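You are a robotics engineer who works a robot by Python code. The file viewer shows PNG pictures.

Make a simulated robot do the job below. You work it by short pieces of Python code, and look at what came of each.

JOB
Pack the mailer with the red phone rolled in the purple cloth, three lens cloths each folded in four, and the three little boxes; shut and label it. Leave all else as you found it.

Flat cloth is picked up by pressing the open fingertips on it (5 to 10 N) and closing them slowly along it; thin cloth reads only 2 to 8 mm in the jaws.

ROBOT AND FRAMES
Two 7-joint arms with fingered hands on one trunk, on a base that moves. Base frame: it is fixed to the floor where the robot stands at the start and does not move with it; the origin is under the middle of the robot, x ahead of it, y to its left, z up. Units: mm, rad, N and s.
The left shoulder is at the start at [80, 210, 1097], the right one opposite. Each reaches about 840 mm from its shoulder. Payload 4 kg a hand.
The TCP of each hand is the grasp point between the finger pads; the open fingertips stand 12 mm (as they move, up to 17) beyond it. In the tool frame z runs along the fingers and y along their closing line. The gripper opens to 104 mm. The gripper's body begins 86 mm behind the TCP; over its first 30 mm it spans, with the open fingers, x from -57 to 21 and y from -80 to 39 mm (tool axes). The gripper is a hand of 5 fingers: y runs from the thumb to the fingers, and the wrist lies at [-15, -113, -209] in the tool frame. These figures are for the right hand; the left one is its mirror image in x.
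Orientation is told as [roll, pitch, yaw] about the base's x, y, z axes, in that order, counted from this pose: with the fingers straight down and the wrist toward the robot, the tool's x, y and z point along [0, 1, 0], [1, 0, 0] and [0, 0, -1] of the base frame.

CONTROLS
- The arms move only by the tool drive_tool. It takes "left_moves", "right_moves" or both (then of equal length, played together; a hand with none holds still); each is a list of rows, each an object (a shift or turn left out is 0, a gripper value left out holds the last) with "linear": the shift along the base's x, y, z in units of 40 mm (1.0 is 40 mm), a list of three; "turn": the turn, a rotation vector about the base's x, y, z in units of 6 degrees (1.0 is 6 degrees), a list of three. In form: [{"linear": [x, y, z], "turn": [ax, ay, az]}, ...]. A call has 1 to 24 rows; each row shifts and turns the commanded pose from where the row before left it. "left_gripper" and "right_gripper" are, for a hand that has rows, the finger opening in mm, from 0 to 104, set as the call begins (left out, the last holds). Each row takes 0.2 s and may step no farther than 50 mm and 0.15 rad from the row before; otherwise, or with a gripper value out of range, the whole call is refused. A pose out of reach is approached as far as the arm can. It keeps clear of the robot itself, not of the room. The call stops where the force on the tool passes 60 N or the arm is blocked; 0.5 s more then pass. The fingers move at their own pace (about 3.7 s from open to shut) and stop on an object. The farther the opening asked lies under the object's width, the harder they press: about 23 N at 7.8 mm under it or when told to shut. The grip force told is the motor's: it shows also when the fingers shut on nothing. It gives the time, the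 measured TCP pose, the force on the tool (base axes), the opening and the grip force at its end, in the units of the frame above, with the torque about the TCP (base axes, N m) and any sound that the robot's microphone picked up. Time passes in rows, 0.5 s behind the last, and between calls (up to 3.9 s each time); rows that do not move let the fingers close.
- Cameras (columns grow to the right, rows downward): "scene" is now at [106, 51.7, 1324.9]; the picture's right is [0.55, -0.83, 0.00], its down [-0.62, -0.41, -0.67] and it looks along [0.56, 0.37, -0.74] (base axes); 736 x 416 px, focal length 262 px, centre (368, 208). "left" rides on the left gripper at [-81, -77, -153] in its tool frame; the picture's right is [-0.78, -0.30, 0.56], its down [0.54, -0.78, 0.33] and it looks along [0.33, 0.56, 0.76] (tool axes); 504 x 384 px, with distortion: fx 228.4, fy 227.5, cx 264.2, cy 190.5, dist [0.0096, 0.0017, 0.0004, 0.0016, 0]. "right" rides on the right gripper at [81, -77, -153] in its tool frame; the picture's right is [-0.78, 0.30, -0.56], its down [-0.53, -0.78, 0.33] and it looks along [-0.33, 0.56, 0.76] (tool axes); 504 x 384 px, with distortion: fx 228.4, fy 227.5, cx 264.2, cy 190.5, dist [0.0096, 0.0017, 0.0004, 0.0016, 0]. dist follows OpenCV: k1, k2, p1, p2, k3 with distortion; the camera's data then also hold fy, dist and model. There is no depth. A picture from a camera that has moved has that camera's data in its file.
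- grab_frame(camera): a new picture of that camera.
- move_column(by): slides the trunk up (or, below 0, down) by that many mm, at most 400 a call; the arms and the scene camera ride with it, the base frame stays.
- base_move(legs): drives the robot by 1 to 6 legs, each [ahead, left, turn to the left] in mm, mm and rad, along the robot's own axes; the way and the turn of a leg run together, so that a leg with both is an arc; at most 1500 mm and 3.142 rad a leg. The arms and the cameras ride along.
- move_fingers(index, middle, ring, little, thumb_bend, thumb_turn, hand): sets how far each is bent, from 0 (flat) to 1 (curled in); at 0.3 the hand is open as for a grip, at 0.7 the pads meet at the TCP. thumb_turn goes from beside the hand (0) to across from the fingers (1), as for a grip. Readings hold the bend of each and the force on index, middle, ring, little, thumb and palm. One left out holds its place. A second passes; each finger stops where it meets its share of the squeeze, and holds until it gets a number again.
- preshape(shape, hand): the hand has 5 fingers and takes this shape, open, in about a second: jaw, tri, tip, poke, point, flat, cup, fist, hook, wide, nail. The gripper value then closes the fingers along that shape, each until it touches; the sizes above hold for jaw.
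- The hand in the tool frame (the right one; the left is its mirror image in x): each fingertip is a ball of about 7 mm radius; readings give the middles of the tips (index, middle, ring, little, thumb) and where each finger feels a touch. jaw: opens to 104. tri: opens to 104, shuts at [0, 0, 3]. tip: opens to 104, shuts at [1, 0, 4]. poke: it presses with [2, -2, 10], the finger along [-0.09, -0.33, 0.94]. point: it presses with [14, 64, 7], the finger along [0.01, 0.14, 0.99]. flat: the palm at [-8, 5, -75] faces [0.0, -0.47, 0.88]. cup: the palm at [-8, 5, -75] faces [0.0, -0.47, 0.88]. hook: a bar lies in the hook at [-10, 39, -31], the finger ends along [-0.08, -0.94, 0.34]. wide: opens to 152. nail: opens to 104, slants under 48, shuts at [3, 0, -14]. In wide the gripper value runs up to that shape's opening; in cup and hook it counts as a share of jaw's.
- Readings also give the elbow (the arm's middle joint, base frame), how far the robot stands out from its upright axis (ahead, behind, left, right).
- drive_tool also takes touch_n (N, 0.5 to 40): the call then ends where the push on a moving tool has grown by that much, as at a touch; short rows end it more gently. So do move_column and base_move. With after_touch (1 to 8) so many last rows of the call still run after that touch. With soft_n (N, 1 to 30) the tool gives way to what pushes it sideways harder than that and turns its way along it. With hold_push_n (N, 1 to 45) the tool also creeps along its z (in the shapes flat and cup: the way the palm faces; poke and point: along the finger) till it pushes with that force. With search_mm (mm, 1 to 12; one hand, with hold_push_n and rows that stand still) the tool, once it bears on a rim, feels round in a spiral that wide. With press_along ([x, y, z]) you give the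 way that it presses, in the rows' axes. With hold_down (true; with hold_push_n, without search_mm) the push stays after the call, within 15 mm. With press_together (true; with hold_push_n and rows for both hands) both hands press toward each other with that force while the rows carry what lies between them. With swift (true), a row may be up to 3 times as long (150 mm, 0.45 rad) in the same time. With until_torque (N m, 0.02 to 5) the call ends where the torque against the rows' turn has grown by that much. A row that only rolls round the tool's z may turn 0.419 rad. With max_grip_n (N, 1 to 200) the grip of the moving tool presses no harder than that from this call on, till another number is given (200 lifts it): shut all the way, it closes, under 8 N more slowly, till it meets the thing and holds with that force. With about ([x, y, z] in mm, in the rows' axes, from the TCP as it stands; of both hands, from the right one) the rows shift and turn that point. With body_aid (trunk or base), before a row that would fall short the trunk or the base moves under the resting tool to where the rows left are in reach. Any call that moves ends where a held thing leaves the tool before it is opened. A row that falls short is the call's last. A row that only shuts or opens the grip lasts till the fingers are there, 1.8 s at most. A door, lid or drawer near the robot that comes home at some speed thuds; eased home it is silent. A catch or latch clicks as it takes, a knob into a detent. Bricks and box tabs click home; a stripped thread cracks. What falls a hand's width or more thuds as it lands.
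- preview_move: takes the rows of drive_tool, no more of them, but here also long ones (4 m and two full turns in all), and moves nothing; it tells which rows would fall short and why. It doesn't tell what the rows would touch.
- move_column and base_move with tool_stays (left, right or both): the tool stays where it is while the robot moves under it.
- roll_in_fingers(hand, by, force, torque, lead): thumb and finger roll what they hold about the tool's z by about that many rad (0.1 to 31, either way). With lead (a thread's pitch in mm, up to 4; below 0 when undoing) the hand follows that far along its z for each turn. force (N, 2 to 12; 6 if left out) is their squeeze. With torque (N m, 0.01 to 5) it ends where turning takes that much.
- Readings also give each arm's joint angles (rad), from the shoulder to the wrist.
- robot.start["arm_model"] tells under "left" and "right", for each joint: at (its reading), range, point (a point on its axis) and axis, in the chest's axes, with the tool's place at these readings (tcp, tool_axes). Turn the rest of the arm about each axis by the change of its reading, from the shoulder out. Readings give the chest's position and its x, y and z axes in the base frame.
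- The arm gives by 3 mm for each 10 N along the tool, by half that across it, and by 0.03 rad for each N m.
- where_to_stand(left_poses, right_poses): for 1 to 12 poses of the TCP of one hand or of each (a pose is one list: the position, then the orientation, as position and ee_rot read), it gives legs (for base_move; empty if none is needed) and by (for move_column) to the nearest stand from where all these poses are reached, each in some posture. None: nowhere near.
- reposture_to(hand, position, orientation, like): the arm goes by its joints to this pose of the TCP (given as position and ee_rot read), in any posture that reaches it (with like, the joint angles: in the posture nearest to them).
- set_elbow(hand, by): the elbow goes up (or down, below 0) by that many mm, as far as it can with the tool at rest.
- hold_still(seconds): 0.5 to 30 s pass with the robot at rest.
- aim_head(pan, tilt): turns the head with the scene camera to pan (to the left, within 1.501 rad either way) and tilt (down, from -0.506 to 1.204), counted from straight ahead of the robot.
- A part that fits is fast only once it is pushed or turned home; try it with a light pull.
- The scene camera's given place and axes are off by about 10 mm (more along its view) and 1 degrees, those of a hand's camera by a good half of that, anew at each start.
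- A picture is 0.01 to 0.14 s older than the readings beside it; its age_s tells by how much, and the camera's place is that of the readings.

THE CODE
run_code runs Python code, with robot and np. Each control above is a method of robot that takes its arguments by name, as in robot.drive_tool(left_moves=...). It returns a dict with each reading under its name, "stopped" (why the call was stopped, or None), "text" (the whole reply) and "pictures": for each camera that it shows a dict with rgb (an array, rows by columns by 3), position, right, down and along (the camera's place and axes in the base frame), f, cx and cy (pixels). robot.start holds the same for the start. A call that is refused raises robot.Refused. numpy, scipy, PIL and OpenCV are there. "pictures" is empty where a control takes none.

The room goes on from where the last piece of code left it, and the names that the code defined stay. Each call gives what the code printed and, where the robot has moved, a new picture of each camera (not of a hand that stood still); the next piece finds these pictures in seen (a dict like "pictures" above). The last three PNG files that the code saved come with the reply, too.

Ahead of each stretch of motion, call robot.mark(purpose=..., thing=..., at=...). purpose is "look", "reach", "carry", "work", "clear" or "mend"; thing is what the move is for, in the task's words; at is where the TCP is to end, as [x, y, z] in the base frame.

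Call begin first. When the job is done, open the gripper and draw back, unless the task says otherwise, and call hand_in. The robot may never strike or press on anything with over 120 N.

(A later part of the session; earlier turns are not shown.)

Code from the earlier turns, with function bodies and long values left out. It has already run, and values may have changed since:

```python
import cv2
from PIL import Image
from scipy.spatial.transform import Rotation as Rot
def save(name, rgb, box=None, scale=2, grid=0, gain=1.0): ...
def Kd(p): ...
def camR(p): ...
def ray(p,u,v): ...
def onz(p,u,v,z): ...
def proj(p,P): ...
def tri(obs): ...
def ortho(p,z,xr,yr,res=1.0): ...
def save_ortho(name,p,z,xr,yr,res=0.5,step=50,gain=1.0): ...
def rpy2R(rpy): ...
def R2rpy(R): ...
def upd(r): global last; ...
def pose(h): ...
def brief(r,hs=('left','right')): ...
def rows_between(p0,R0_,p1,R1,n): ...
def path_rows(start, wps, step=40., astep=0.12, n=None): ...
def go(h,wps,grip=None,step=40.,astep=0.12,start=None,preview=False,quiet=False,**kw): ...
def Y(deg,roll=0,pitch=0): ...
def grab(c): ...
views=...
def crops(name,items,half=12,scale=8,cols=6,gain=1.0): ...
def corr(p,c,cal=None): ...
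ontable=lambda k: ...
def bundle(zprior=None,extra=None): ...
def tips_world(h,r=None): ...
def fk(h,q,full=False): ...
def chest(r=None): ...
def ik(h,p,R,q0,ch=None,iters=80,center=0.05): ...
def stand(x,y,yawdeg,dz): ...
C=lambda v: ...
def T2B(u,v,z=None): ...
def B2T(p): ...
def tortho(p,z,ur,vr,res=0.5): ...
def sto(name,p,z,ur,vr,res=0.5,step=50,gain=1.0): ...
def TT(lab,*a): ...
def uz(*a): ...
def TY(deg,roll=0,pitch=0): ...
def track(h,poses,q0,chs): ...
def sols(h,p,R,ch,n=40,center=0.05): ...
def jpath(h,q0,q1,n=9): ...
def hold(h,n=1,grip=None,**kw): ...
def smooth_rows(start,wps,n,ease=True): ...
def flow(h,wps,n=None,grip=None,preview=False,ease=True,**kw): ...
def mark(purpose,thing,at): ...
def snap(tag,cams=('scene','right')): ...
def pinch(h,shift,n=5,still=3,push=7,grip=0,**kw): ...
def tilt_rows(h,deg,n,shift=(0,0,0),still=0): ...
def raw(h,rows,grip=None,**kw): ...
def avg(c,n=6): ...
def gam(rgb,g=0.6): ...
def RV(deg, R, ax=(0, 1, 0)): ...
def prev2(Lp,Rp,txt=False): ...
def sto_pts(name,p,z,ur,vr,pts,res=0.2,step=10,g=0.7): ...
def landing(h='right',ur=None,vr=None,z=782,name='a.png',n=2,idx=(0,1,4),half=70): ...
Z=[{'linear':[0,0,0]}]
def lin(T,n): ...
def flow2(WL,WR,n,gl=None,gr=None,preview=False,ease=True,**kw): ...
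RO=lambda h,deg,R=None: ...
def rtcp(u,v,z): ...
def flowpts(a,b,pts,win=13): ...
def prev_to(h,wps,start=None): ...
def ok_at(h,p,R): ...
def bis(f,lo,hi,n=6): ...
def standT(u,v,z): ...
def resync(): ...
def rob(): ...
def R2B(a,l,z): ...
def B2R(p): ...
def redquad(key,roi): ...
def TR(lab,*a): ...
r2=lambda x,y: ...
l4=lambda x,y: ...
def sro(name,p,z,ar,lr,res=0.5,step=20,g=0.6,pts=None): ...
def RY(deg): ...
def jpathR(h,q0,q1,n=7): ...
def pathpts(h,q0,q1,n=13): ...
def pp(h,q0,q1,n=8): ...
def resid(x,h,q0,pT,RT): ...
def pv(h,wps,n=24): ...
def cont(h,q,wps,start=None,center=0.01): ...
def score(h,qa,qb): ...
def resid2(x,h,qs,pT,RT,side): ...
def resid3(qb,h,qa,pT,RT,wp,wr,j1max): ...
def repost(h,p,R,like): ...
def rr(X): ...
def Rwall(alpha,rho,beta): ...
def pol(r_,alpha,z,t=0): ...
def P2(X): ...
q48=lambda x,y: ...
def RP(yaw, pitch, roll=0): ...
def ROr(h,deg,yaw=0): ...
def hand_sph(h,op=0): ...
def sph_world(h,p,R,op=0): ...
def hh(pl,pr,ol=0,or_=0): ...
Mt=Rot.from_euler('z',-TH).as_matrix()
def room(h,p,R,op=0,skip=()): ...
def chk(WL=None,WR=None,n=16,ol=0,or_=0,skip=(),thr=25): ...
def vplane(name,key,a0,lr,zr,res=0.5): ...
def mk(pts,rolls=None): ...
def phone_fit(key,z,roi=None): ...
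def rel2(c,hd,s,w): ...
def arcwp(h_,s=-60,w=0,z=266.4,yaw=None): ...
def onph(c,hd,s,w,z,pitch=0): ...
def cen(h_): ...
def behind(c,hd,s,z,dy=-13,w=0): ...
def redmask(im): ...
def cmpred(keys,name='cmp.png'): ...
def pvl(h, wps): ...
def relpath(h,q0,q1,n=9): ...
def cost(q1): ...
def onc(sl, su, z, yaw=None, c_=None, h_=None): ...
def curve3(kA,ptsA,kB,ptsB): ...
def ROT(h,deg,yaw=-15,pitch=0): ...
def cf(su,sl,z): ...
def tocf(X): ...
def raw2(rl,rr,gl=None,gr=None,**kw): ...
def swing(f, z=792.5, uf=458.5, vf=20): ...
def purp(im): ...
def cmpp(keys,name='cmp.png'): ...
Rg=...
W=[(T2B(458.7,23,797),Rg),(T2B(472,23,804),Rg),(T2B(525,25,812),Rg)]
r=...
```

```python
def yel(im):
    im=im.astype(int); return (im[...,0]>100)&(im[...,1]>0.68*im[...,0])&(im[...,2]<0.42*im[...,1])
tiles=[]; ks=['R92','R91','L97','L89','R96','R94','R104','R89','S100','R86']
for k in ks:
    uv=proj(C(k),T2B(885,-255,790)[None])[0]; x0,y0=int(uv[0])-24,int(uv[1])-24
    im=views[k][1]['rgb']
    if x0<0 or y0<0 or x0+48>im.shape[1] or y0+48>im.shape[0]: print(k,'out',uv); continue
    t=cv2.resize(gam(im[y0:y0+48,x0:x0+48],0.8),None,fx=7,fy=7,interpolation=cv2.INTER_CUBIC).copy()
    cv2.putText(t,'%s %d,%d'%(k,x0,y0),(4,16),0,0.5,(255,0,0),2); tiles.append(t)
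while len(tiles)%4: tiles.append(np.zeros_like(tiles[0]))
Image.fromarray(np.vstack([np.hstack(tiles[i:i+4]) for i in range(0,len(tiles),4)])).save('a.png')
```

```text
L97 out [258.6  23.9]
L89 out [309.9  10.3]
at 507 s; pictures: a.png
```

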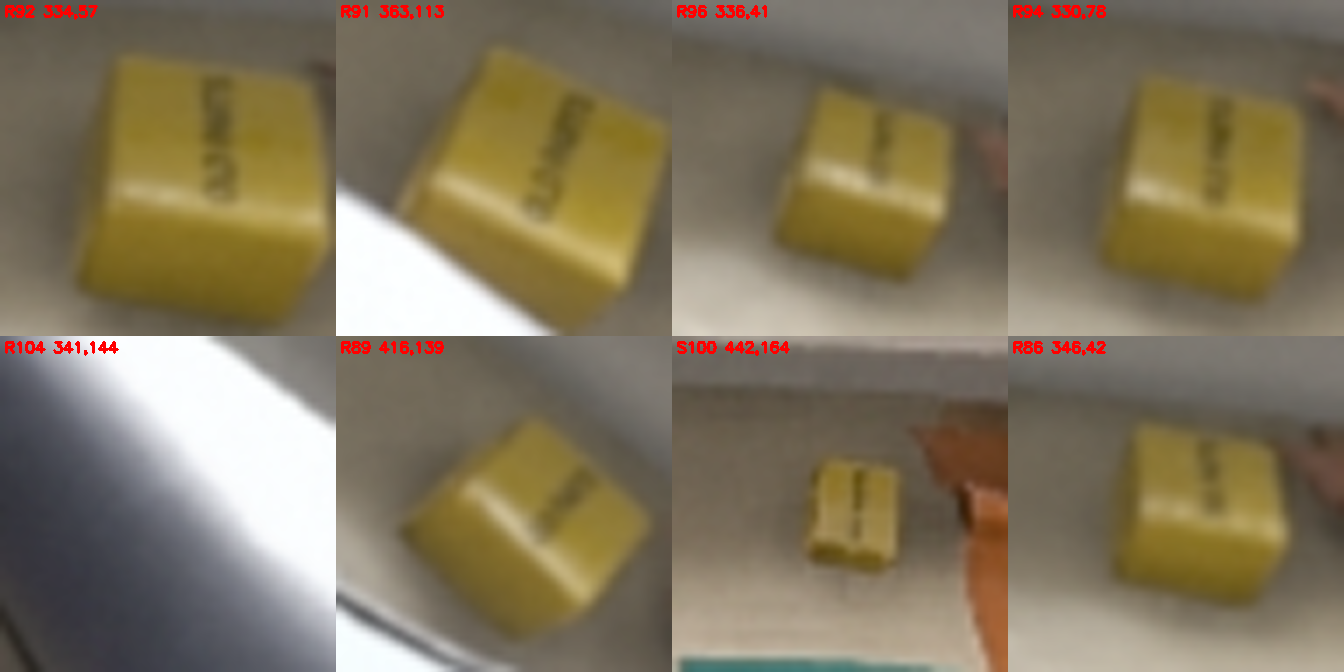

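```python
def px(k,x0,y0,X,Y,col,row): return (k,x0+(X-336*col)/7-0.43,y0+(Y-336*row)/7-0.43)
T_={'R92':(334,57,0,0),'R91':(363,113,1,0),'R96':(336,41,2,0),'R94':(330,78,3,0),'R89':(416,139,1,1),'S100':(442,164,2,1),'R86':(346,42,3,1)}
def q_(k,X,Y): x0,y0,c_,r_=T_[k]; return px(k,x0,y0,X,Y,c_,r_)
fl=TT('top far-left',q_('R92',119,54),q_('R91',492,45),q_('R94',1146,73),q_('R89',533,415),q_('S100',822,459))
fr=TT('top far-right',q_('R92',316,78),q_('R91',670,128),q_('R94',1305,104),q_('R89',652,522),q_('S100',899,466))
nl=TT('top near-left',q_('R92',108,190),q_('R91',430,180),q_('R94',1128,190),q_('R89',465,483),q_('S100',817,540))
nr=TT('top near-right',q_('R92',330,222),q_('R91',626,285),q_('R94',1299,232),q_('R89',592,605),q_('S100',897,547))
bl=TT('bot near-left',q_('R92',76,287),q_('R94',1103,262),q_('R89',402,525),q_('S100',808,560))
br=TT('bot near-right',q_('R92',284,326),q_('R94',1262,302),q_('R89',523,643),q_('S100',886,571))
```

```text
top far-left [ 912.  -244.7  799. ] [0.8, 0.4, 0.2, 0.4, 0.2]
top far-right [ 911.8 -284.6  796.2] [0.8, 1.0, 0.6, 0.2, 0.7]
top near-left [ 859.4 -234.4  801.5] [0.3, 0.1, 0.1, 0.3, 0.4]
top near-right [ 860.7 -276.2  796.1] [1.0, 2.0, 0.5, 0.8, 0.9]
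bot near-left [ 860.6 -235.7  782.3] [0.8, 0.8, 1.2, 0.6]
bot near-right [ 859.  -275.9  778.3] [0.9, 1.0, 1.6, 0.4]
at 507 s; pictures: none, as the robot has not moved
```

```python
resync()
def RLEAN(yaw,lean):
    # right hand: lean about the closing axis, + = little-finger side up (body toward the index side)
    R=TY(yaw); R2=R@Rot.from_rotvec([0,np.radians(lean),0]).as_matrix()
    if R2[2,0]*lean>0: R2=R@Rot.from_rotvec([0,-np.radians(lean),0]).as_matrix()
    return R2
Ry=RLEAN(80,18); print(np.round(Mt@Ry[:,2],2))
W=[(T2B(700,-255,875),RLEAN(60,10)),(T2B(872,-259,835),Ry)]
full=W+[(T2B(885,-260,793.5),Ry),(T2B(870,-255,825),Ry),(T2B(650,-130,825),RLEAN(90,18)),(T2B(633,-120,794),RLEAN(90,18))]
print(pv('right',W),pvl('right',full))
chk(None,full,24,70,62,skip=('table','wood'))
```

```text
[ 0.3 -0.1 -0.9]
right hand would fall short: row 22, 23, 24 (row 22: joint 4 at its end (1 is at the shoulder); short by 4.0 mm and 0.0 rad; the last pose is in reach with the trunk move right hand would fall short: row 2, 3, 4 (row 2: joint 4 at its end (1 is at the shoulder); short by 25.0 mm and 0.052 rad; another posture of the arm reaches the last pose; with body_aid the robot looks for a place from which the rows are in reach)
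hand-hand min (35, 12, 7) row 24 | tcp dist [269, 274, 294, 325, 366, 414, 449, 451, 404, 333, 258, 201, 182]
   left {}
   right {'sill': ((10, 12), 13)}
at 507 s; pictures: scene
```

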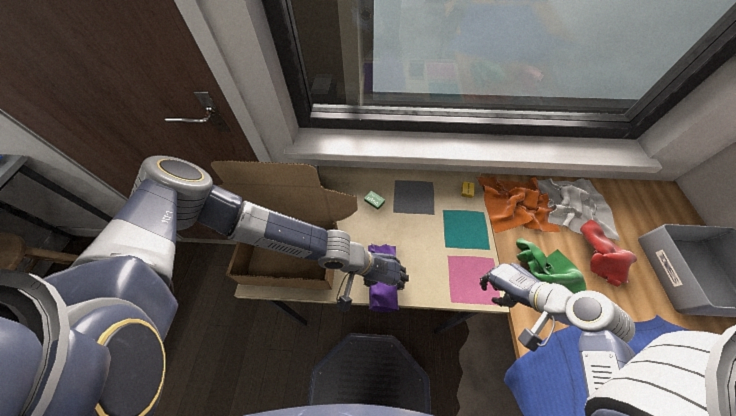

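```python
Ry=ROT('right',0,-10,3)
Rp=ROT('right',0,0,3)
W=[(T2B(680,-250,875),ROT('right',0,10,3)),(T2B(876,-258,835),Ry)]
full=W+[(T2B(886,-260,794),Ry),(T2B(868,-255,825),Ry),(T2B(655,-135,822),Rp),(T2B(633,-122,794),Rp)]
print(pv('right',W),pvl('right',full))
chk(None,full,24,70,72,skip=('table','wood'))
```

```text
every row is in reach every row is in reach
hand-hand min (15, 16, 25) row 24 | tcp dist [269, 274, 292, 322, 364, 414, 450, 454, 407, 340, 267, 207, 183]
   left {}
   right {'sill': ((-1, 7), 13)}
at 507 s; pictures: scene
```

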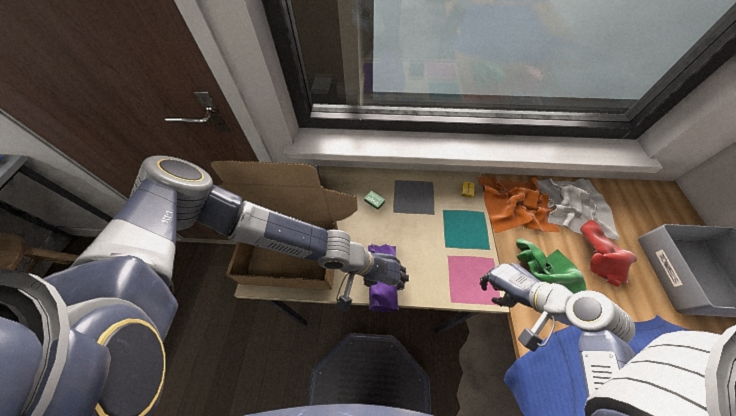

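```python
print(np.round(hand_sph('right',70),0)[:26])
# sill edges: project candidate lines into two views
def overlay(k,lines,name,box=None,sc=2):
    im=cv2.resize(gam(views[k][1]['rgb'],0.8),None,fx=sc,fy=sc,interpolation=cv2.INTER_CUBIC).copy()
    for (a,b,col) in lines:
        Pw=np.array([T2B(*(np.array(a)*(1-t)+np.array(b)*t)) for t in np.linspace(0,1,30)]); uv=(proj(C(k),Pw)+0.5)*sc
        for q in uv:
            if np.isfinite(q).all() and abs(q).max()<5000: cv2.circle(im,(int(q[0]),int(q[1])),1,col,-1)
    if box: im=im[box[1]*sc:box[3]*sc,box[0]*sc:box[2]*sc]
    if name: Image.fromarray(im).save(name)
    return im
L_=[((942,-400,850),(942,100,850),(255,0,0)),((942,-400,880),(942,100,880),(0,255,0)),((968,-400,780),(968,100,780),(0,0,255))]
a=overlay('R92',L_,None,(0,0,504,150)); b=overlay('R91',L_,None,(0,0,504,150)); c_=overlay('S100',L_,None,(232,80,736,230))
Image.fromarray(np.vstack([a,b,c_])).save('a.png')
overlay('L91',L_,'b.png')
```

```text
[[   6.   42.    4.    8.]
 [ -11.   42.    4.    8.]
 [ -28.   42.    0.    8.]
 [ -43.   42.  -12.    8.]
 [   0.  -42.    3.    8.]
 [   0.  -54.  -22.   11.]
 [   9.   56.  -22.   10.]
 [   9.   48.  -52.   13.]
 [  -9.   56.  -22.   10.]
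 [  -9.   48.  -52.   13.]
 [ -26.   56.  -22.   10.]
 [ -26.   48.  -52.   13.]
 [ -43.   56.  -22.   10.]
 [ -43.   48.  -52.   13.]
 [   4.   25.  -82.   20.]
 [ -16.   25.  -82.   20.]
 [ -37.   25.  -82.   20.]
 [   2.   -5. -105.   22.]
 [ -35.   -5. -105.   22.]
 [   0.  -30. -125.   23.]
 [ -33.  -30. -125.   23.]
 [   3.  -38.  -68.   23.]
 [ -15.  -52. -145.   36.]
 [ -15.  -78. -172.   42.]
 [ -15. -113. -209.   52.]
 [  81.  -77. -153.   29.]]
at 507 s; pictures: a.png, b.png
```

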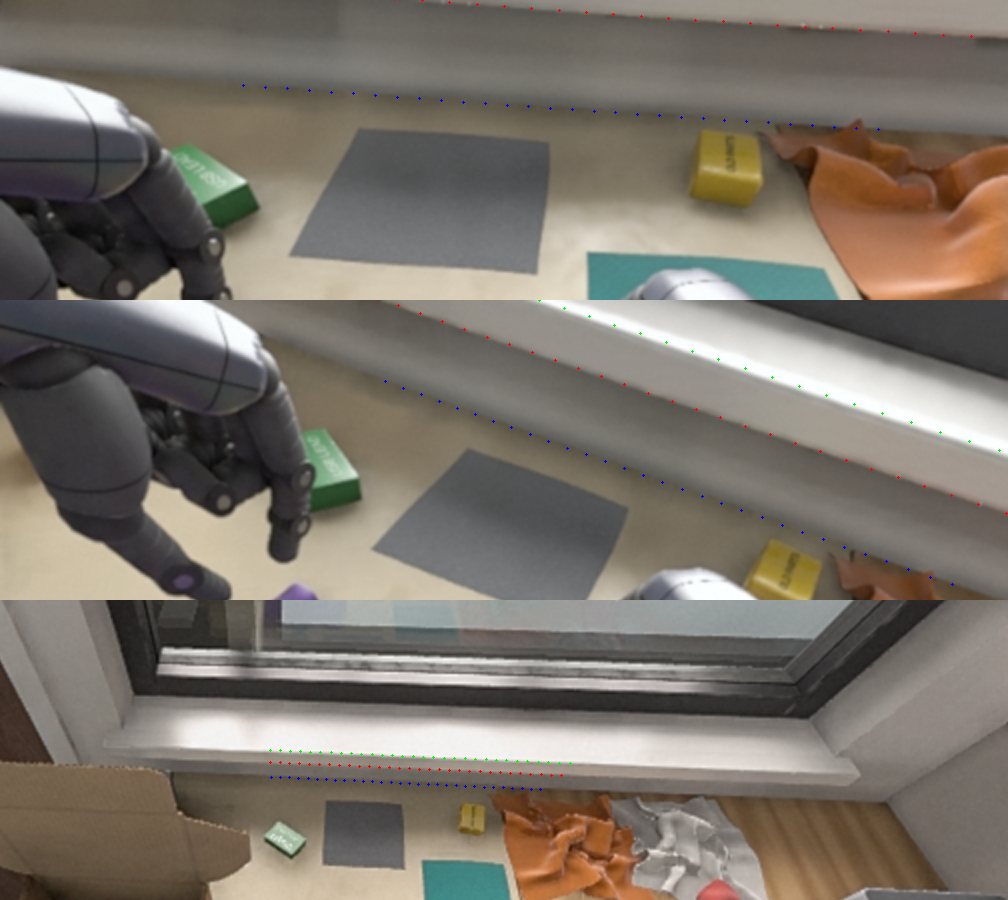

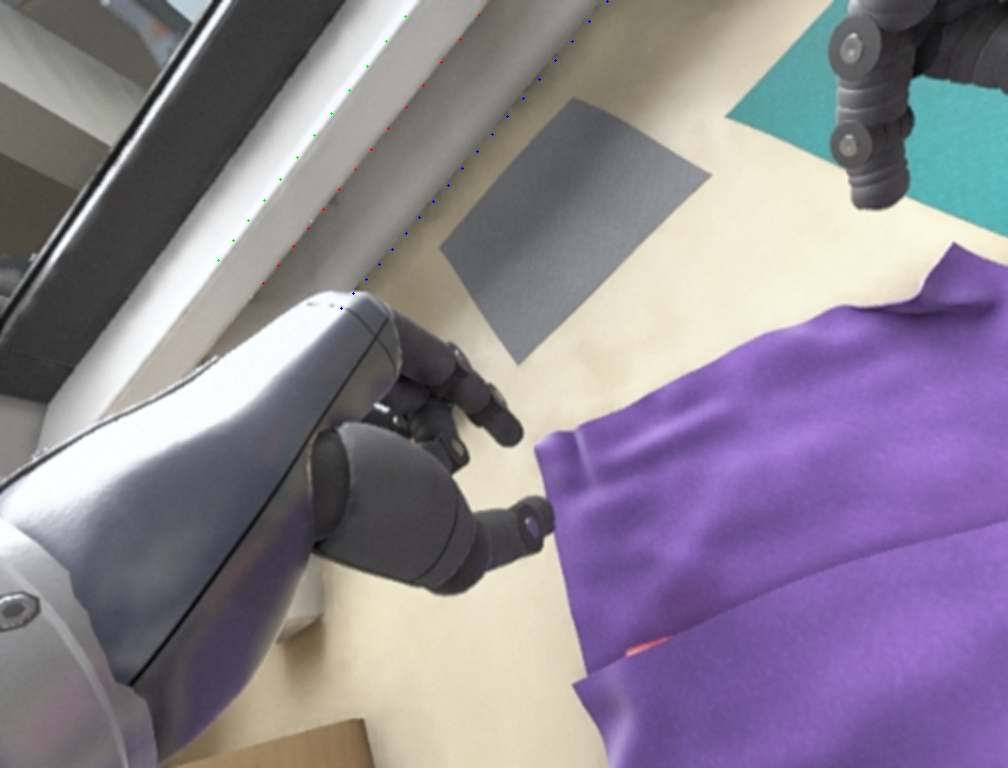

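```python
def tilesof(ks,P,hw=26,sc=6,name='a.png',g=0.8,ncol=4):
    tiles=[]; info={}
    for k in ks:
        uv=proj(C(k),np.array(P)[None])[0]; x0,y0=int(uv[0])-hw,int(uv[1])-hw
        im=np.pad(views[k][1]['rgb'],((60,60),(60,60),(0,0)))
        if not(-50<x0<im.shape[1]-120-20 and -50<y0<im.shape[0]-120-20): print(k,'out'); continue
        t=cv2.resize(gam(im[y0+60:y0+60+2*hw,x0+60:x0+60+2*hw],g),None,fx=sc,fy=sc,interpolation=cv2.INTER_CUBIC).copy()
        cv2.putText(t,k,(4,16),0,0.5,(255,0,0),2); i=len(tiles); info[k]=(x0,y0,(i%ncol)*2*hw*sc,(i//ncol)*2*hw*sc,sc); tiles.append(t)
    while len(tiles)%ncol: tiles.append(np.zeros_like(tiles[0]))
    Image.fromarray(np.vstack([np.hstack(tiles[i:i+ncol]) for i in range(0,len(tiles),ncol)])).save(name)
    global TI; TI=info
def Q(k,X,Y):
    x0,y0,ox,oy,sc=TI[k]; return (k,x0+(X-ox+0.5)/sc-0.5,y0+(Y-oy+0.5)/sc-0.5)
tilesof(['L90','L95','R90','R95','R104','R87','S100','L86'],T2B(820,68,792),hw=30,sc=6)
```

```text
at 507 s; pictures: a.png
```

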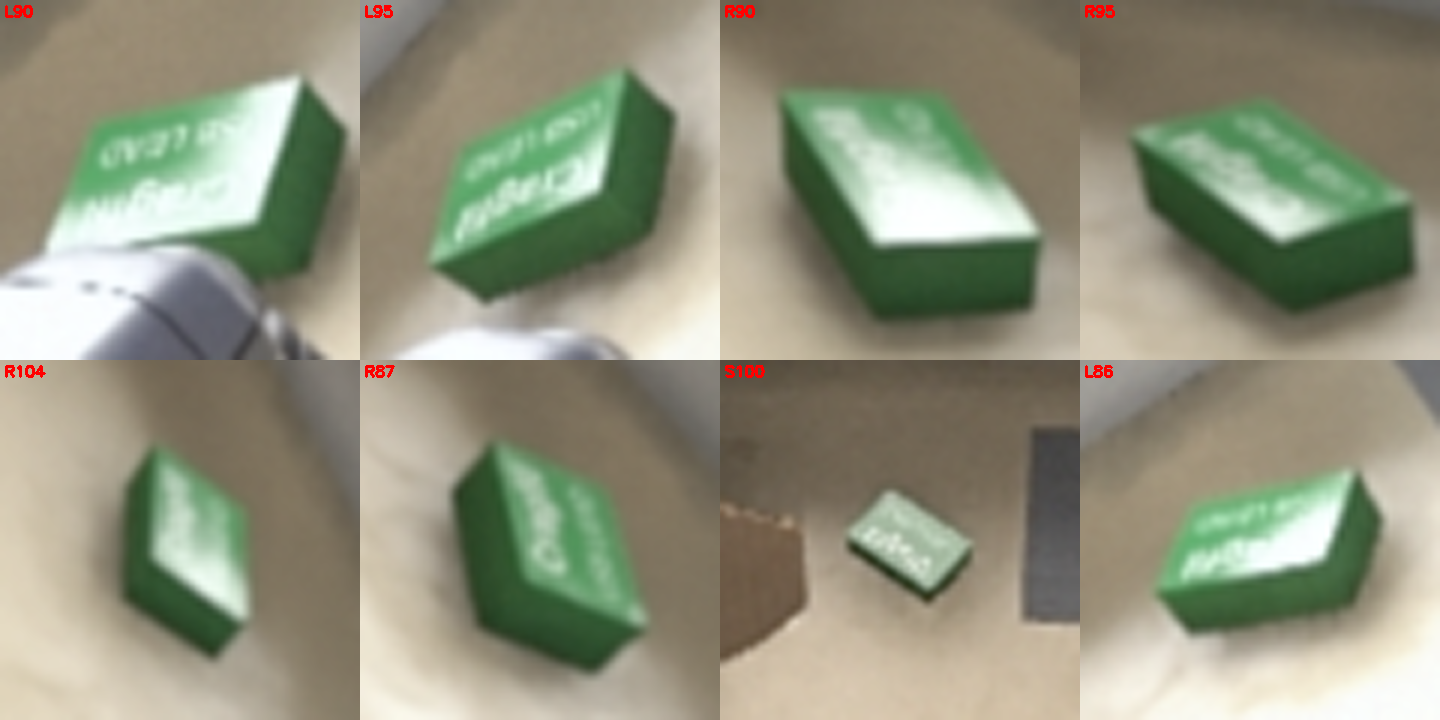

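```python
gN=TT('near top',Q('L90',257,222),Q('L95',600,192),Q('R90',875,245),Q('R95',1281,243),Q('R104',152,558),Q('R87',527,580),Q('L86',1325,560))
gR=TT('right top',Q('L90',301,76),Q('L95',627,66),Q('R90',1041,235),Q('R95',1412,197),Q('R104',249,621),Q('R87',648,628),Q('L86',1358,467))
gL=TT('left top',Q('L95',429,264),Q('R90',780,93),Q('R95',1129,135),Q('R104',155,444),Q('R87',494,440),Q('L86',1156,592))
gF=TT('far top',Q('L90',94,124),Q('L95',462,148),Q('R90',940,92),Q('R95',1265,97),Q('R87',603,485),Q('L86',1194,503))
TT('near bot',Q('L90',308,270),Q('L95',652,232),Q('R90',878,321),Q('R95',1294,314),Q('R104',123,597),Q('R87',480,625),Q('L86',1355,603))
g=np.array([B2T(x) for x in (gN,gR,gF,gL)]); print(g.mean(0)); 
e1=(g[3]-g[0]+g[2]-g[1])/2; e2=(g[1]-g[0]+g[2]-g[3])/2
print(np.linalg.norm(e1),np.degrees(np.arctan2(e1[1],e1[0])),np.linalg.norm(e2),np.degrees(np.arctan2(e2[1],e2[0])))
```

```text
near top [789.5  54.6 795.7] [0.7, 1.0, 0.8, 0.9, 0.3, 1.2, 0.6]
right top [820.8  31.8 797.1] [0.9, 0.3, 0.7, 0.5, 1.0, 0.6, 0.7]
left top [822.9 102.9 796.3] [0.9, 0.5, 0.7, 0.6, 0.9, 0.8]
far top [854.8  80.8 796.8] [1.1, 0.2, 0.4, 0.8, 0.8, 0.8]
near bot [788.7  54.1 779.9] [0.7, 0.8, 0.8, 1.1, 0.9, 0.8, 0.3]
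[822.   67.5 796.5]
59.203343727262464 55.29292619565746 38.8031998981035 -35.43802427493143
at 507 s; pictures: none, as the robot has not moved
```

```python
E=np.array([634,26.]); psi=12
ax_=np.array([np.sin(np.radians(psi)),-np.cos(np.radians(psi))]); bx=E+138*ax_; print(bx)
Rgb=TY(55); Rpl=TY(psi)
W=[(T2B(660,-150,885),TY(42)),(T2B(790,25,850),Rgb),(T2B(822,67.5,825),Rgb)]
full=W+[(T2B(822,67.5,792),Rgb),(T2B(812,55,820),Rgb),(T2B(690,-90,820),TY(20)),(T2B(*bx,792),Rpl)]
print(pv('right',W),pvl('right',full))
chk(None,W,16,70,80,skip=('table','wood'))
chk(None,full,24,70,80,skip=('table','wood'))
```

```text
[ 662.7 -109. ]
every row is in reach every row is in reach
hand-hand min (95, 18, 25) row 12 | tcp dist [269, 254, 240, 233, 230, 233, 249, 279, 300]
   left {}
   right {}
hand-hand min (19, 16, 25) row 24 | tcp dist [269, 252, 238, 232, 230, 237, 263, 300, 287, 251, 218, 200, 193]
   left {}
   right {}
at 507 s; pictures: scene
```

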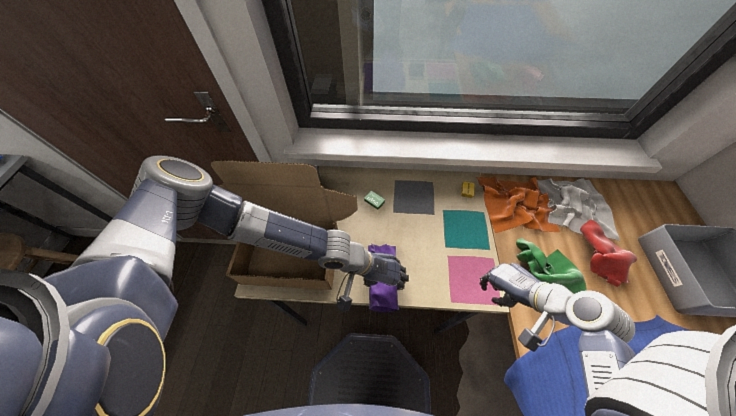

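```python
Rgb=ROT('right',10,55); Rpl=ROT('right',10,psi)
W=[(T2B(660,-150,885),ROT('right',4,42)),(T2B(790,25,850),Rgb),(T2B(822,67.5,822),Rgb)]
mark('mend','green little box',T2B(822,67.5,793))
if flow('right',W,16,preview=True):
    r=flow('right',W,16,grip=78)
views['R105']=('right',avg('right',3))
print(r['left_opening'],r['left_grip_force'],r.get('left_touch'))
tp=[B2T(x) for x in tips_world('right')]; print(tp[0],tp[4])
sto('top.png',C('R105'),796.5,(740,900),(-10,150),0.25,20)
```

```text
16 rows, max step 33 mm 0.036 rad: right hand would fall short: row 16 (row 16: joint 4 at its end (1 is at the shoulder); short by 5.0 mm and 0.0 rad; the last pose is in reach with the trunk moved by -150.0 mm; with body_aid the robot looks for a place from which the rows are in reach)
right fingertips at the last pose, as now bent (base frame): [[817.0, 172.0, 818.0], [822.0, 146.0, 867.0], [837.0, 134.0, 873.0], [847.0, 126.0, 877.0], [801.0, 141.0, 819.0]]
67.5 21.5 [[-6.0, 34.4, 4.5], [11.1, 32.7, 4.3], None, None, [-0.8, -36.6, 4.1]]
[ 514.9 -224.6  876.3] [ 485.2 -244.4  876.7]
at 507 s; pictures: scene, top.png
```

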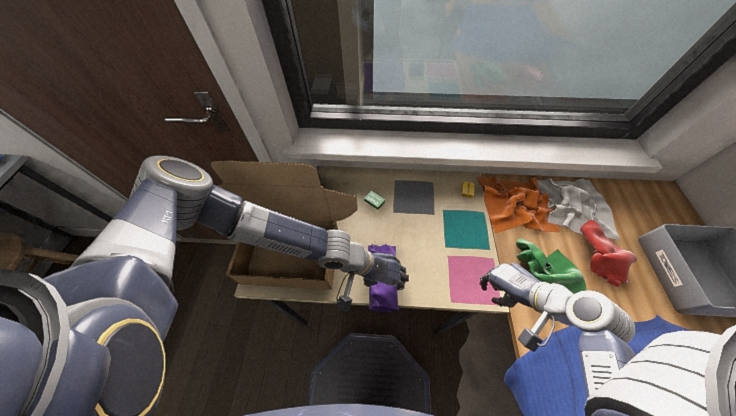

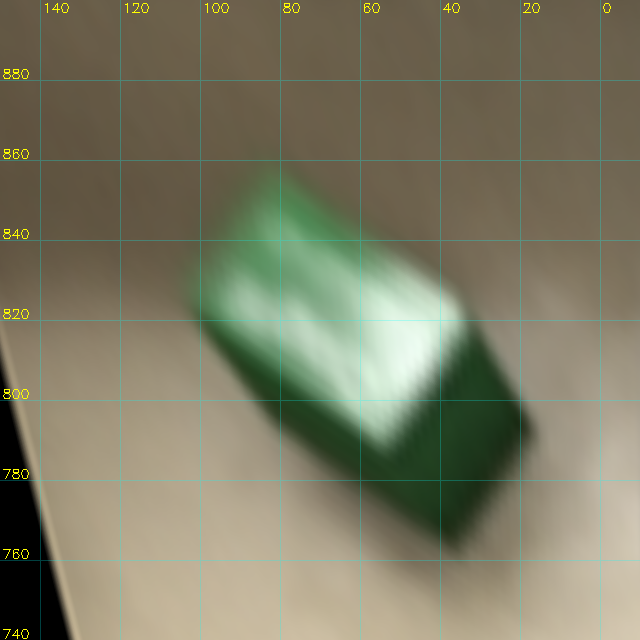

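```python
Rgb=TY(55); Rpl=TY(psi+3)
W=[(T2B(660,-150,885),TY(42)),(T2B(790,25,850),Rgb),(T2B(822,67.5,822),Rgb)]
print(pvl('right',W+[(T2B(822,67.5,792.5),Rgb)]))
if flow('right',W,16,preview=True):
    r=flow('right',W,16,grip=78)
views['R105']=('right',avg('right',3))
print(r['left_opening'],r['left_grip_force'],r.get('left_touch'))
tp=[B2T(x) for x in tips_world('right')]; print(tp[0],tp[4])
sto('top.png',C('R105'),796.5,(740,900),(-10,150),0.25,20)
```

```text
every row is in reach
16 rows, max step 33 mm 0.032 rad: every row is in reach
t 511.8 stopped: None
right pos [809.6, 156.8, 821.9] rot [0.005, 0.005, 1.07] F [-0.8, -2.2, 0.7] T [0.25, 0.03, 0.0] open 78.1 grip 0.0 ff [0.1, 0.0, 0.0, 0.0, 0.0, 0.0] elb [487.0, 8.0, 1136.0]
  > right joints allow a turn about the tool's z of: [1.571, -0.175]
   T: [821.9  67.  821.9] q [-0.456, 0.883, 0.937, 0.429, -0.08, -0.846, -1.239]
67.5 22.0 [[-6.4, 34.2, 3.6], [11.2, 33.4, 4.1], None, None, [-0.8, -36.7, 3.6]]
[848.3 104.8 817.8] [795.1  29.1 818.3]
at 512 s; pictures: scene, right, top.png
```

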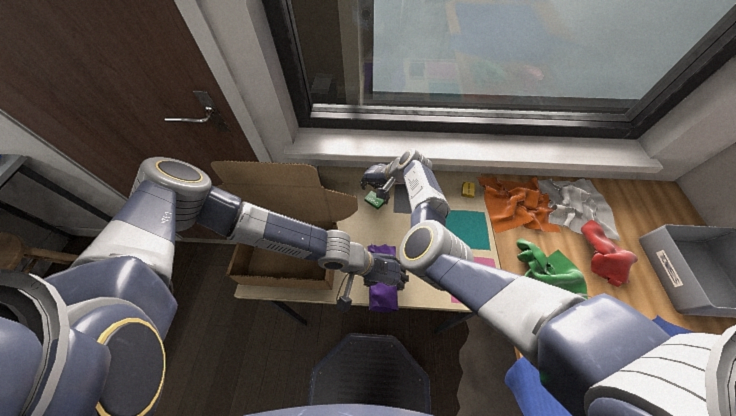

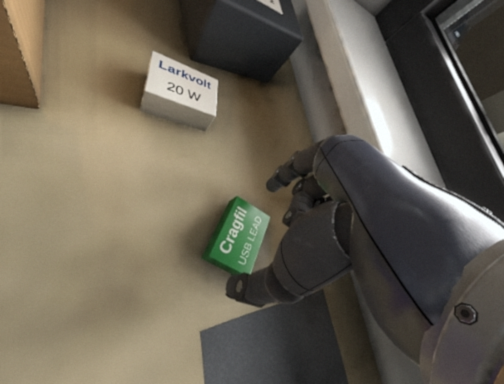

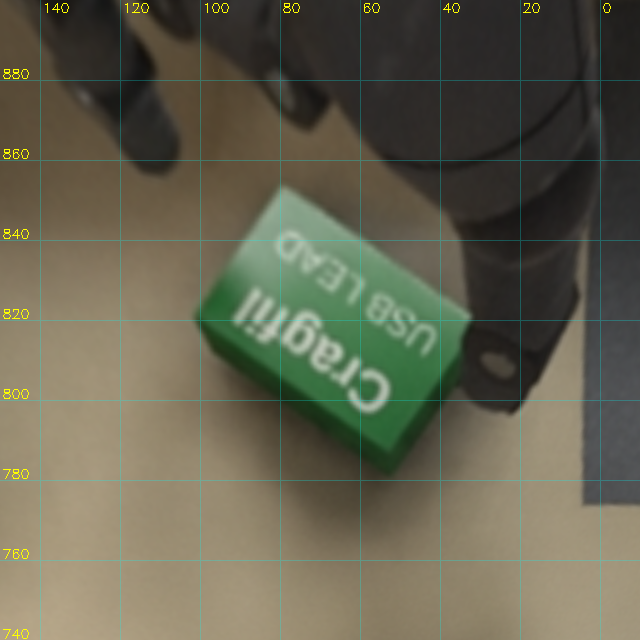

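```python
r=flow('right',[(T2B(821,66.6,793),Rgb)],6,grip=72)
r=raw('right',Z*7,grip=45,max_grip_n=4)
views['R106']=('right',avg('right',2))
```

```text
t 513.7 stopped: None
right pos [808.6, 155.9, 792.2] rot [0.005, 0.005, 1.07] F [-0.5, -0.8, 1.6] T [-0.11, 0.1, -0.02] open 73.0 grip 0.0 ff [0.1, 0.1, 0.0, 0.0, 0.0, 0.0] elb [505.0, -9.0, 1142.0]
  > right joints allow a turn about the tool's z of: [0.698, 0.0]
   T: [820.8  66.2 792.2] q [-0.349, 0.913, 0.918, 0.206, -0.087, -0.703, -1.278]
t 515.7 stopped: None
right pos [808.6, 156.0, 792.6] rot [0.005, 0.005, 1.07] F [-0.5, -0.1, 2.7] T [-0.13, 0.14, -0.01] open 58.3 grip 4.0 ff [4.0, 0.1, 0.0, 0.1, 3.0, 0.0] elb [505.0, -9.0, 1142.0]
  > right joints allow a turn about the tool's z of: [0.698, 0.0]
   tips [[-0.1, 36.7, 4.6], [-7.5, -3.6, -54.9], [-25.1, -6.9, -62.8], [-35.8, -7.6, -67.1], [0.0, -36.6, 3.3]] touch [[1.0, 32.9, 6.8], None, None, None, [0.4, -29.4, 2.8]] 
   T: [820.8  66.3 792.6]
at 516 s; pictures: scene, right
```

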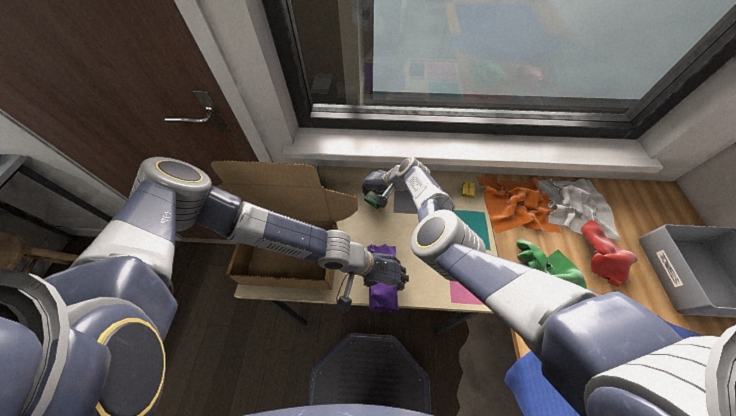

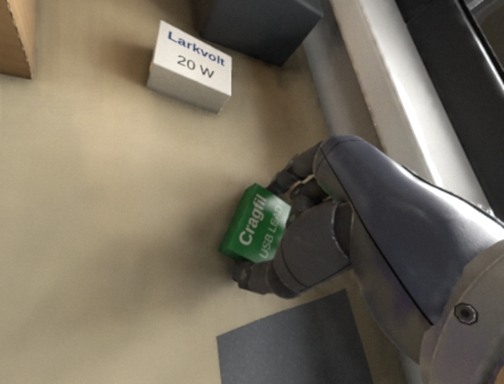

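```python
W=[(T2B(815,58,815),Rgb),(T2B(740,-50,822),TY(32)),(T2B(bx[0]+4,bx[1]-2,808),Rpl),(T2B(*bx,792.6),Rpl)]
chk(None,W,16,70,60,skip=('table','wood'))
mark('mend','green little box',W[-1][0])
if flow('right',W,16,preview=True):
    r=flow('right',W,16)
views['R107']=('right',avg('right',2))
print(r['left_opening'],r['left_grip_force'],r.get('left_touch'),r.get('right_touch'))
if not r['stopped'] and r['right_opening']>50:
    r=hold('right',2,grip=76)
    W=[(T2B(bx[0],bx[1]-3,822),Rpl),(T2B(640,-220,850),ROT('right',15,20)),(T2B(620,-290,850),ROT('right',25,25))]
    chk(None,W,12,70,76,skip=('table',))
    mark('clear','green little box',W[-1][0])
    if flow('right',W,12,preview=True): r=flow('right',W,12)
views['R108']=('right',avg('right',3)); views['S108']=('scene',avg('scene',3)); views['L108']=('left',avg('left',3))
sto('top.png',C('R108'),796.5,(440,760),(-200,120),0.4,20)
```

```text
hand-hand min (23, 16, 25) row 16 | tcp dist [299, 291, 273, 253, 235, 220, 207, 198, 193]
   left {}
   right {}
16 rows, max step 22 mm 0.056 rad: every row is in reach
t 520.1 stopped: None
right pos [670.4, -36.1, 793.1] rot [0.005, 0.005, 0.377] F [-0.3, 0.4, 3.4] T [-0.31, 0.32, 0.09] open 58.0 grip 4.0 ff [3.2, 0.0, 0.1, 0.1, 3.2, 0.0] elb [276.0, -47.0, 1047.0]
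  > right joints allow a turn about the tool's z of: [0.873, -0.349]
   T: [ 662.4 -109.4  793.1] q [-1.604, 0.26, 1.899, 1.44, 0.166, -0.829, -0.716]
67.5 22.0 [[-6.2, 34.1, 3.9], [11.3, 32.9, 3.6], None, None, [-0.9, -37.5, 3.9]] [[-0.2, 30.3, 4.3], None, None, None, [-0.4, -30.4, 3.2]]
t 521.7 stopped: None
right pos [670.4, -36.2, 793.1] rot [0.005, 0.005, 0.377] F [-0.3, 0.4, 3.6] T [-0.31, 0.32, 0.1] open 79.5 grip 0.1 ff [0.0, 0.0, 0.0, 0.0, 0.1, 0.0] elb [276.0, -47.0, 1047.0]
  > right joints allow a turn about the tool's z of: [0.873, -0.349]
hand-hand min (23, 16, 25) row 0 | tcp dist [193, 195, 212, 245, 280, 311, 331]
   left {}
   right {}
12 rows, max step 25 mm 0.054 rad: every row is in reach
t 524.8 stopped: None
right pos [648.0, -221.2, 850.5] rot [0.438, -0.002, 0.55] F [0.1, -0.3, 1.2] T [-0.22, 0.29, 0.07] open 79.5 grip 0.0 ff [0.0, 0.0, 0.0, 0.1, 0.0, 0.0] elb [318.0, -280.0, 1077.0]
  > right joints allow a turn about the tool's z of: [1.745, -0.349]
   T: [ 619.8 -291.   850.5] q [-1.649, -0.557, 1.925, 1.129, 1.312, -1.304, -0.925]
at 525 s; pictures: scene, right, top.png
```

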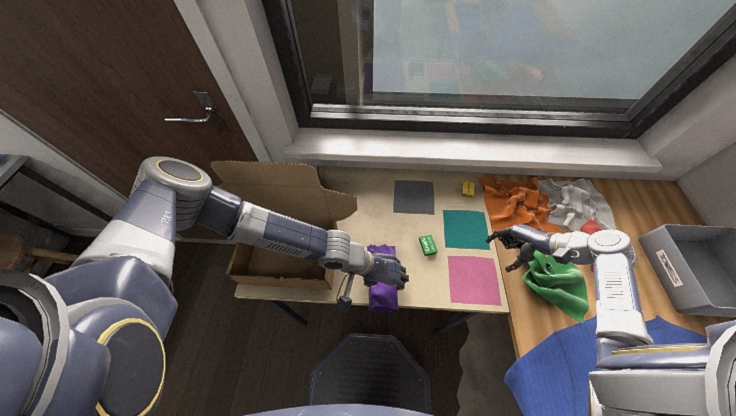

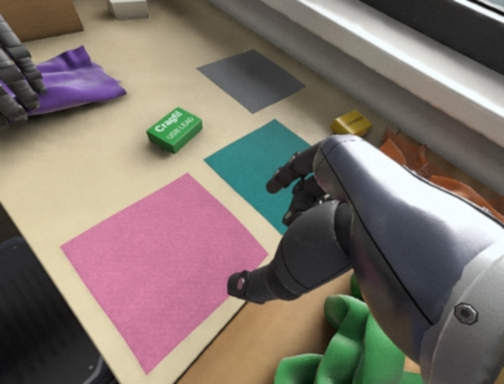

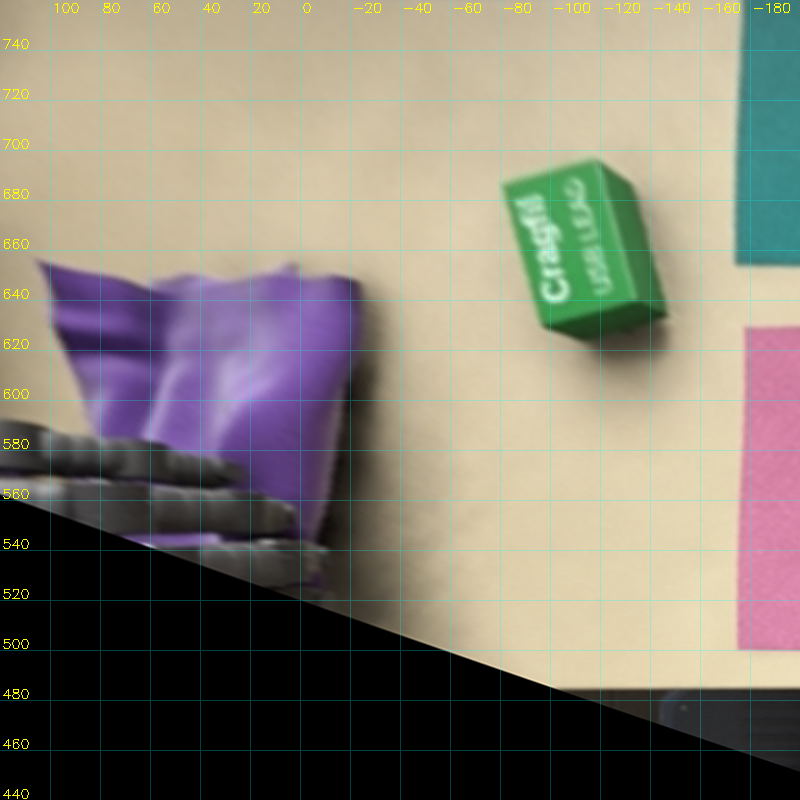

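```python
resync()
def Rl(yaw,lean):  # left hand, + = little-finger side up
    R=TY(yaw); R2=R@Rot.from_rotvec([0,np.radians(lean),0]).as_matrix()
    if R2[2,0]*lean<0: R2=R@Rot.from_rotvec([0,-np.radians(lean),0]).as_matrix()
    return R2
def sw(y,rad,z,lean=2):
    p=E+rad*np.array([np.sin(np.radians(y)),-np.cos(np.radians(y))]); return (T2B(p[0],p[1],z),Rl(y,lean))
W=[sw(-70,108,815),sw(-45,107,817),sw(-20,107,818),sw(0,107,818),sw(12.5,107,817)]
chk(W,None,20,70,76,skip=('table',))
mark('mend','red phone rolled in the purple cloth',sw(12.5,107,802)[0])
if flow('left',W,20,preview=True):
    r=flow('left',W,20)
print(r['left_fingertips'],r.get('left_touch'))
views['R109']=('right',avg('right',3)); views['L109']=('left',avg('left',3))
save('a.png',gam(views['R109'][1]['rgb'],0.7),(40,0,300,200),4,20)
cmpp(['L104','L109'])
```

```text
hand-hand min (97, 25, 25) row 18 | tcp dist [332, 317, 297, 277, 258, 241, 226, 218, 214, 214, 218]
   left {}
   right {}
20 rows, max step 11 mm 0.096 rad: every row is in reach
t 529.3 stopped: None
left pos [661.2, -6.3, 816.1] rot [0.039, 0.0, 0.328] F [0.8, -2.7, -1.1] T [0.63, -0.29, 0.18] open 66.8 grip 22.5 ff [1.8, 1.1, 0.0, 0.0, 8.8, 0.1] elb [428.0, 232.0, 1093.0]
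  > left joints allow a turn about the tool's z of: [2.269, -0.698]
   T: [656.5 -78.8 816.1] q [-0.543, 0.672, -0.967, 0.82, -0.112, -1.297, 1.614]
[[-5.8, 39.6, 3.9], [11.3, 39.1, 4.0], [27.0, 32.3, 0.2], [42.3, 33.9, -11.5], [-1.2, -42.7, 3.2]] [[-6.0, 34.1, 4.5], [9.9, 32.7, 4.0], None, None, [-1.4, -38.3, 2.7]]
at 529 s; pictures: scene, left, a.png, cmp.png
```

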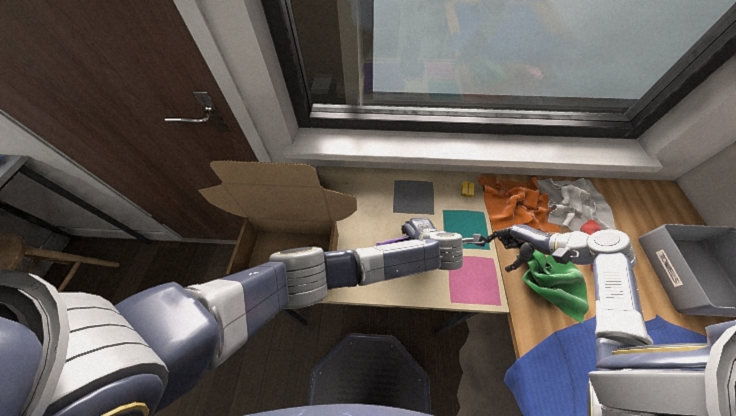

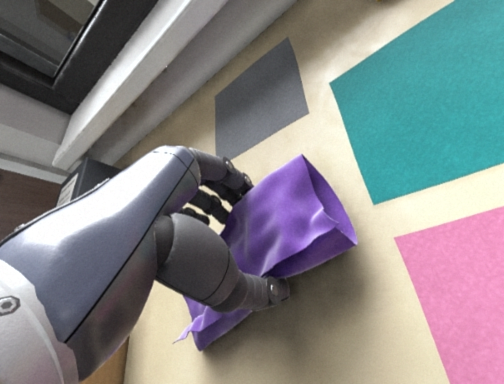

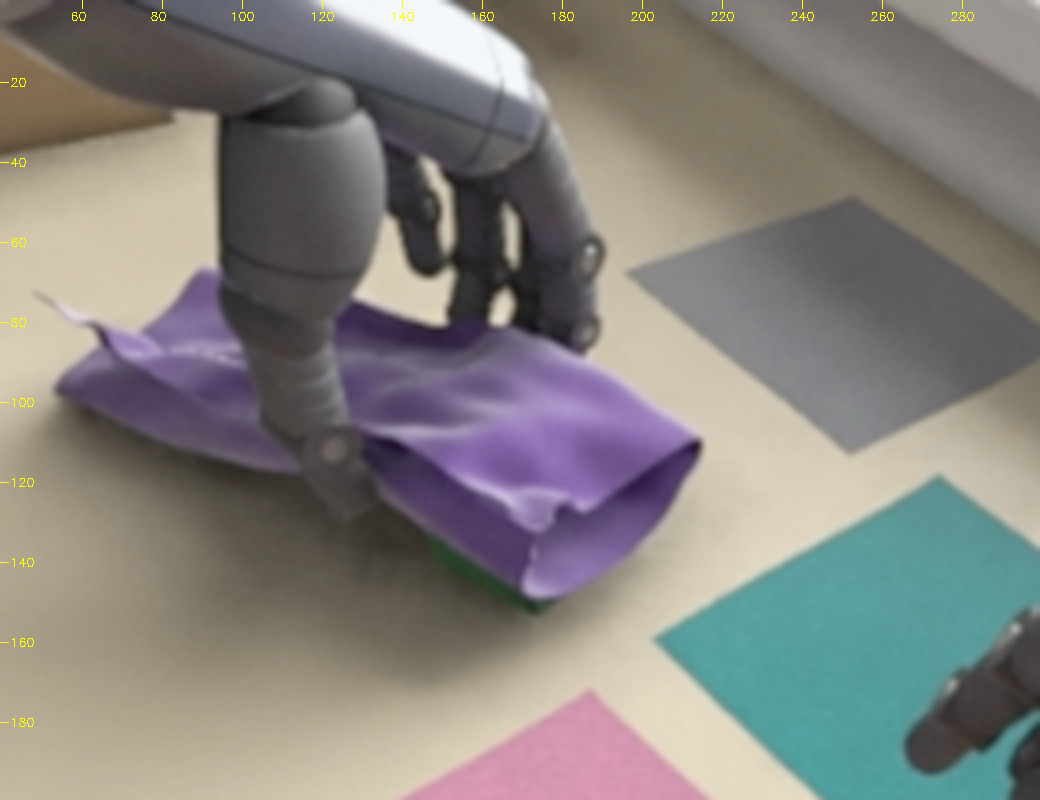

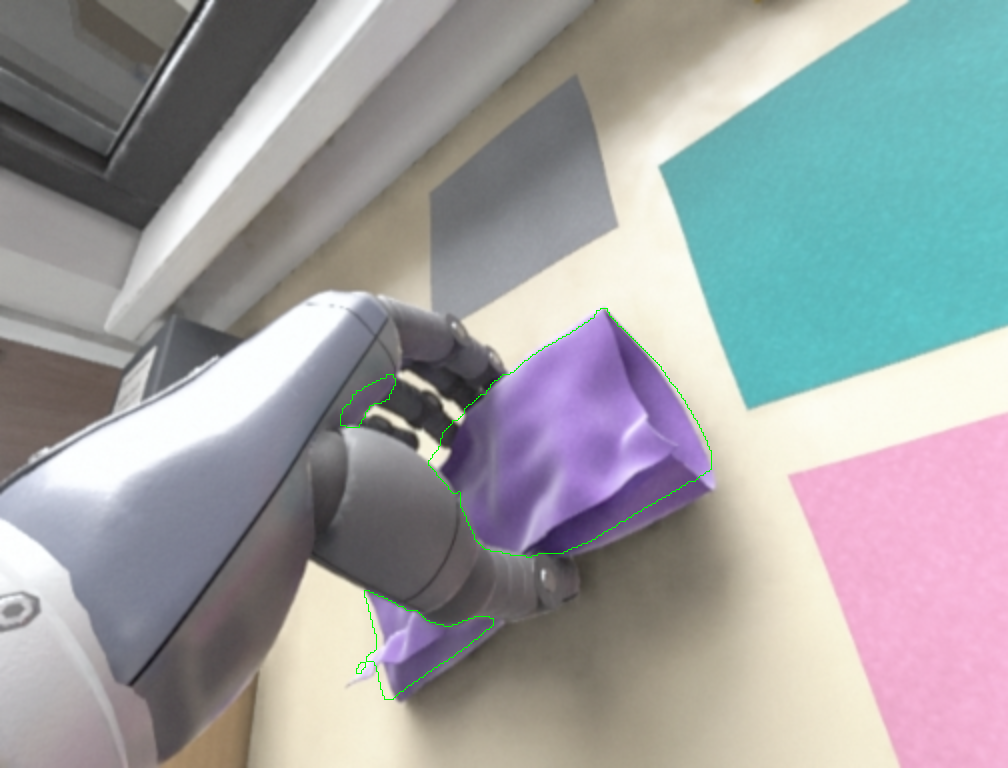

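```python
r=flow('left',[sw(12.5,107,801.5)],6)
print(r['left_fingertips'],r.get('left_touch'))
views['R110']=('right',avg('right',2))
r=hold('left',3,grip=94)
views['R111']=('right',avg('right',3)); views['L111']=('left',avg('left',3))
save('a.png',gam(views['R110'][1]['rgb'],0.7),(40,20,280,200),4,20)
save('b.png',gam(views['R111'][1]['rgb'],0.7),(40,20,280,200),4,20)
```

```text
t 530.8 stopped: None
left pos [661.9, -6.2, 804.5] rot [0.042, -0.007, 0.328] F [-1.3, -0.9, 9.1] T [0.37, -0.34, 0.12] open 66.5 grip 21.7 ff [2.0, 1.1, 0.7, 0.0, 8.8, 0.0] elb [427.0, 226.0, 1094.0]
  > left joints allow a turn about the tool's z of: [2.269, -0.524]
   T: [657.2 -78.8 804.5] q [-0.572, 0.677, -0.963, 0.757, -0.117, -1.257, 1.637]
[[-5.8, 39.6, 3.9], [10.8, 38.0, 4.2], [28.1, 33.8, -0.8], [42.3, 33.9, -11.5], [-1.2, -42.7, 3.2]] [[-5.5, 32.4, 3.9], [9.8, 32.2, 3.6], [27.5, 30.6, 4.8], None, [-0.9, -37.6, 2.8]]
t 532.6 stopped: None
left pos [662.0, -6.2, 804.7] rot [0.042, -0.007, 0.328] F [-0.6, -2.4, 0.2] T [0.35, -0.2, 0.23] open 95.5 grip 0.0 ff [0.0, 0.0, 0.0, 0.0, 0.1, 0.1] elb [427.0, 227.0, 1094.0]
  > left joints allow a turn about the tool's z of: [2.269, -0.524]
at 533 s; pictures: scene, left, a.png, b.png
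```

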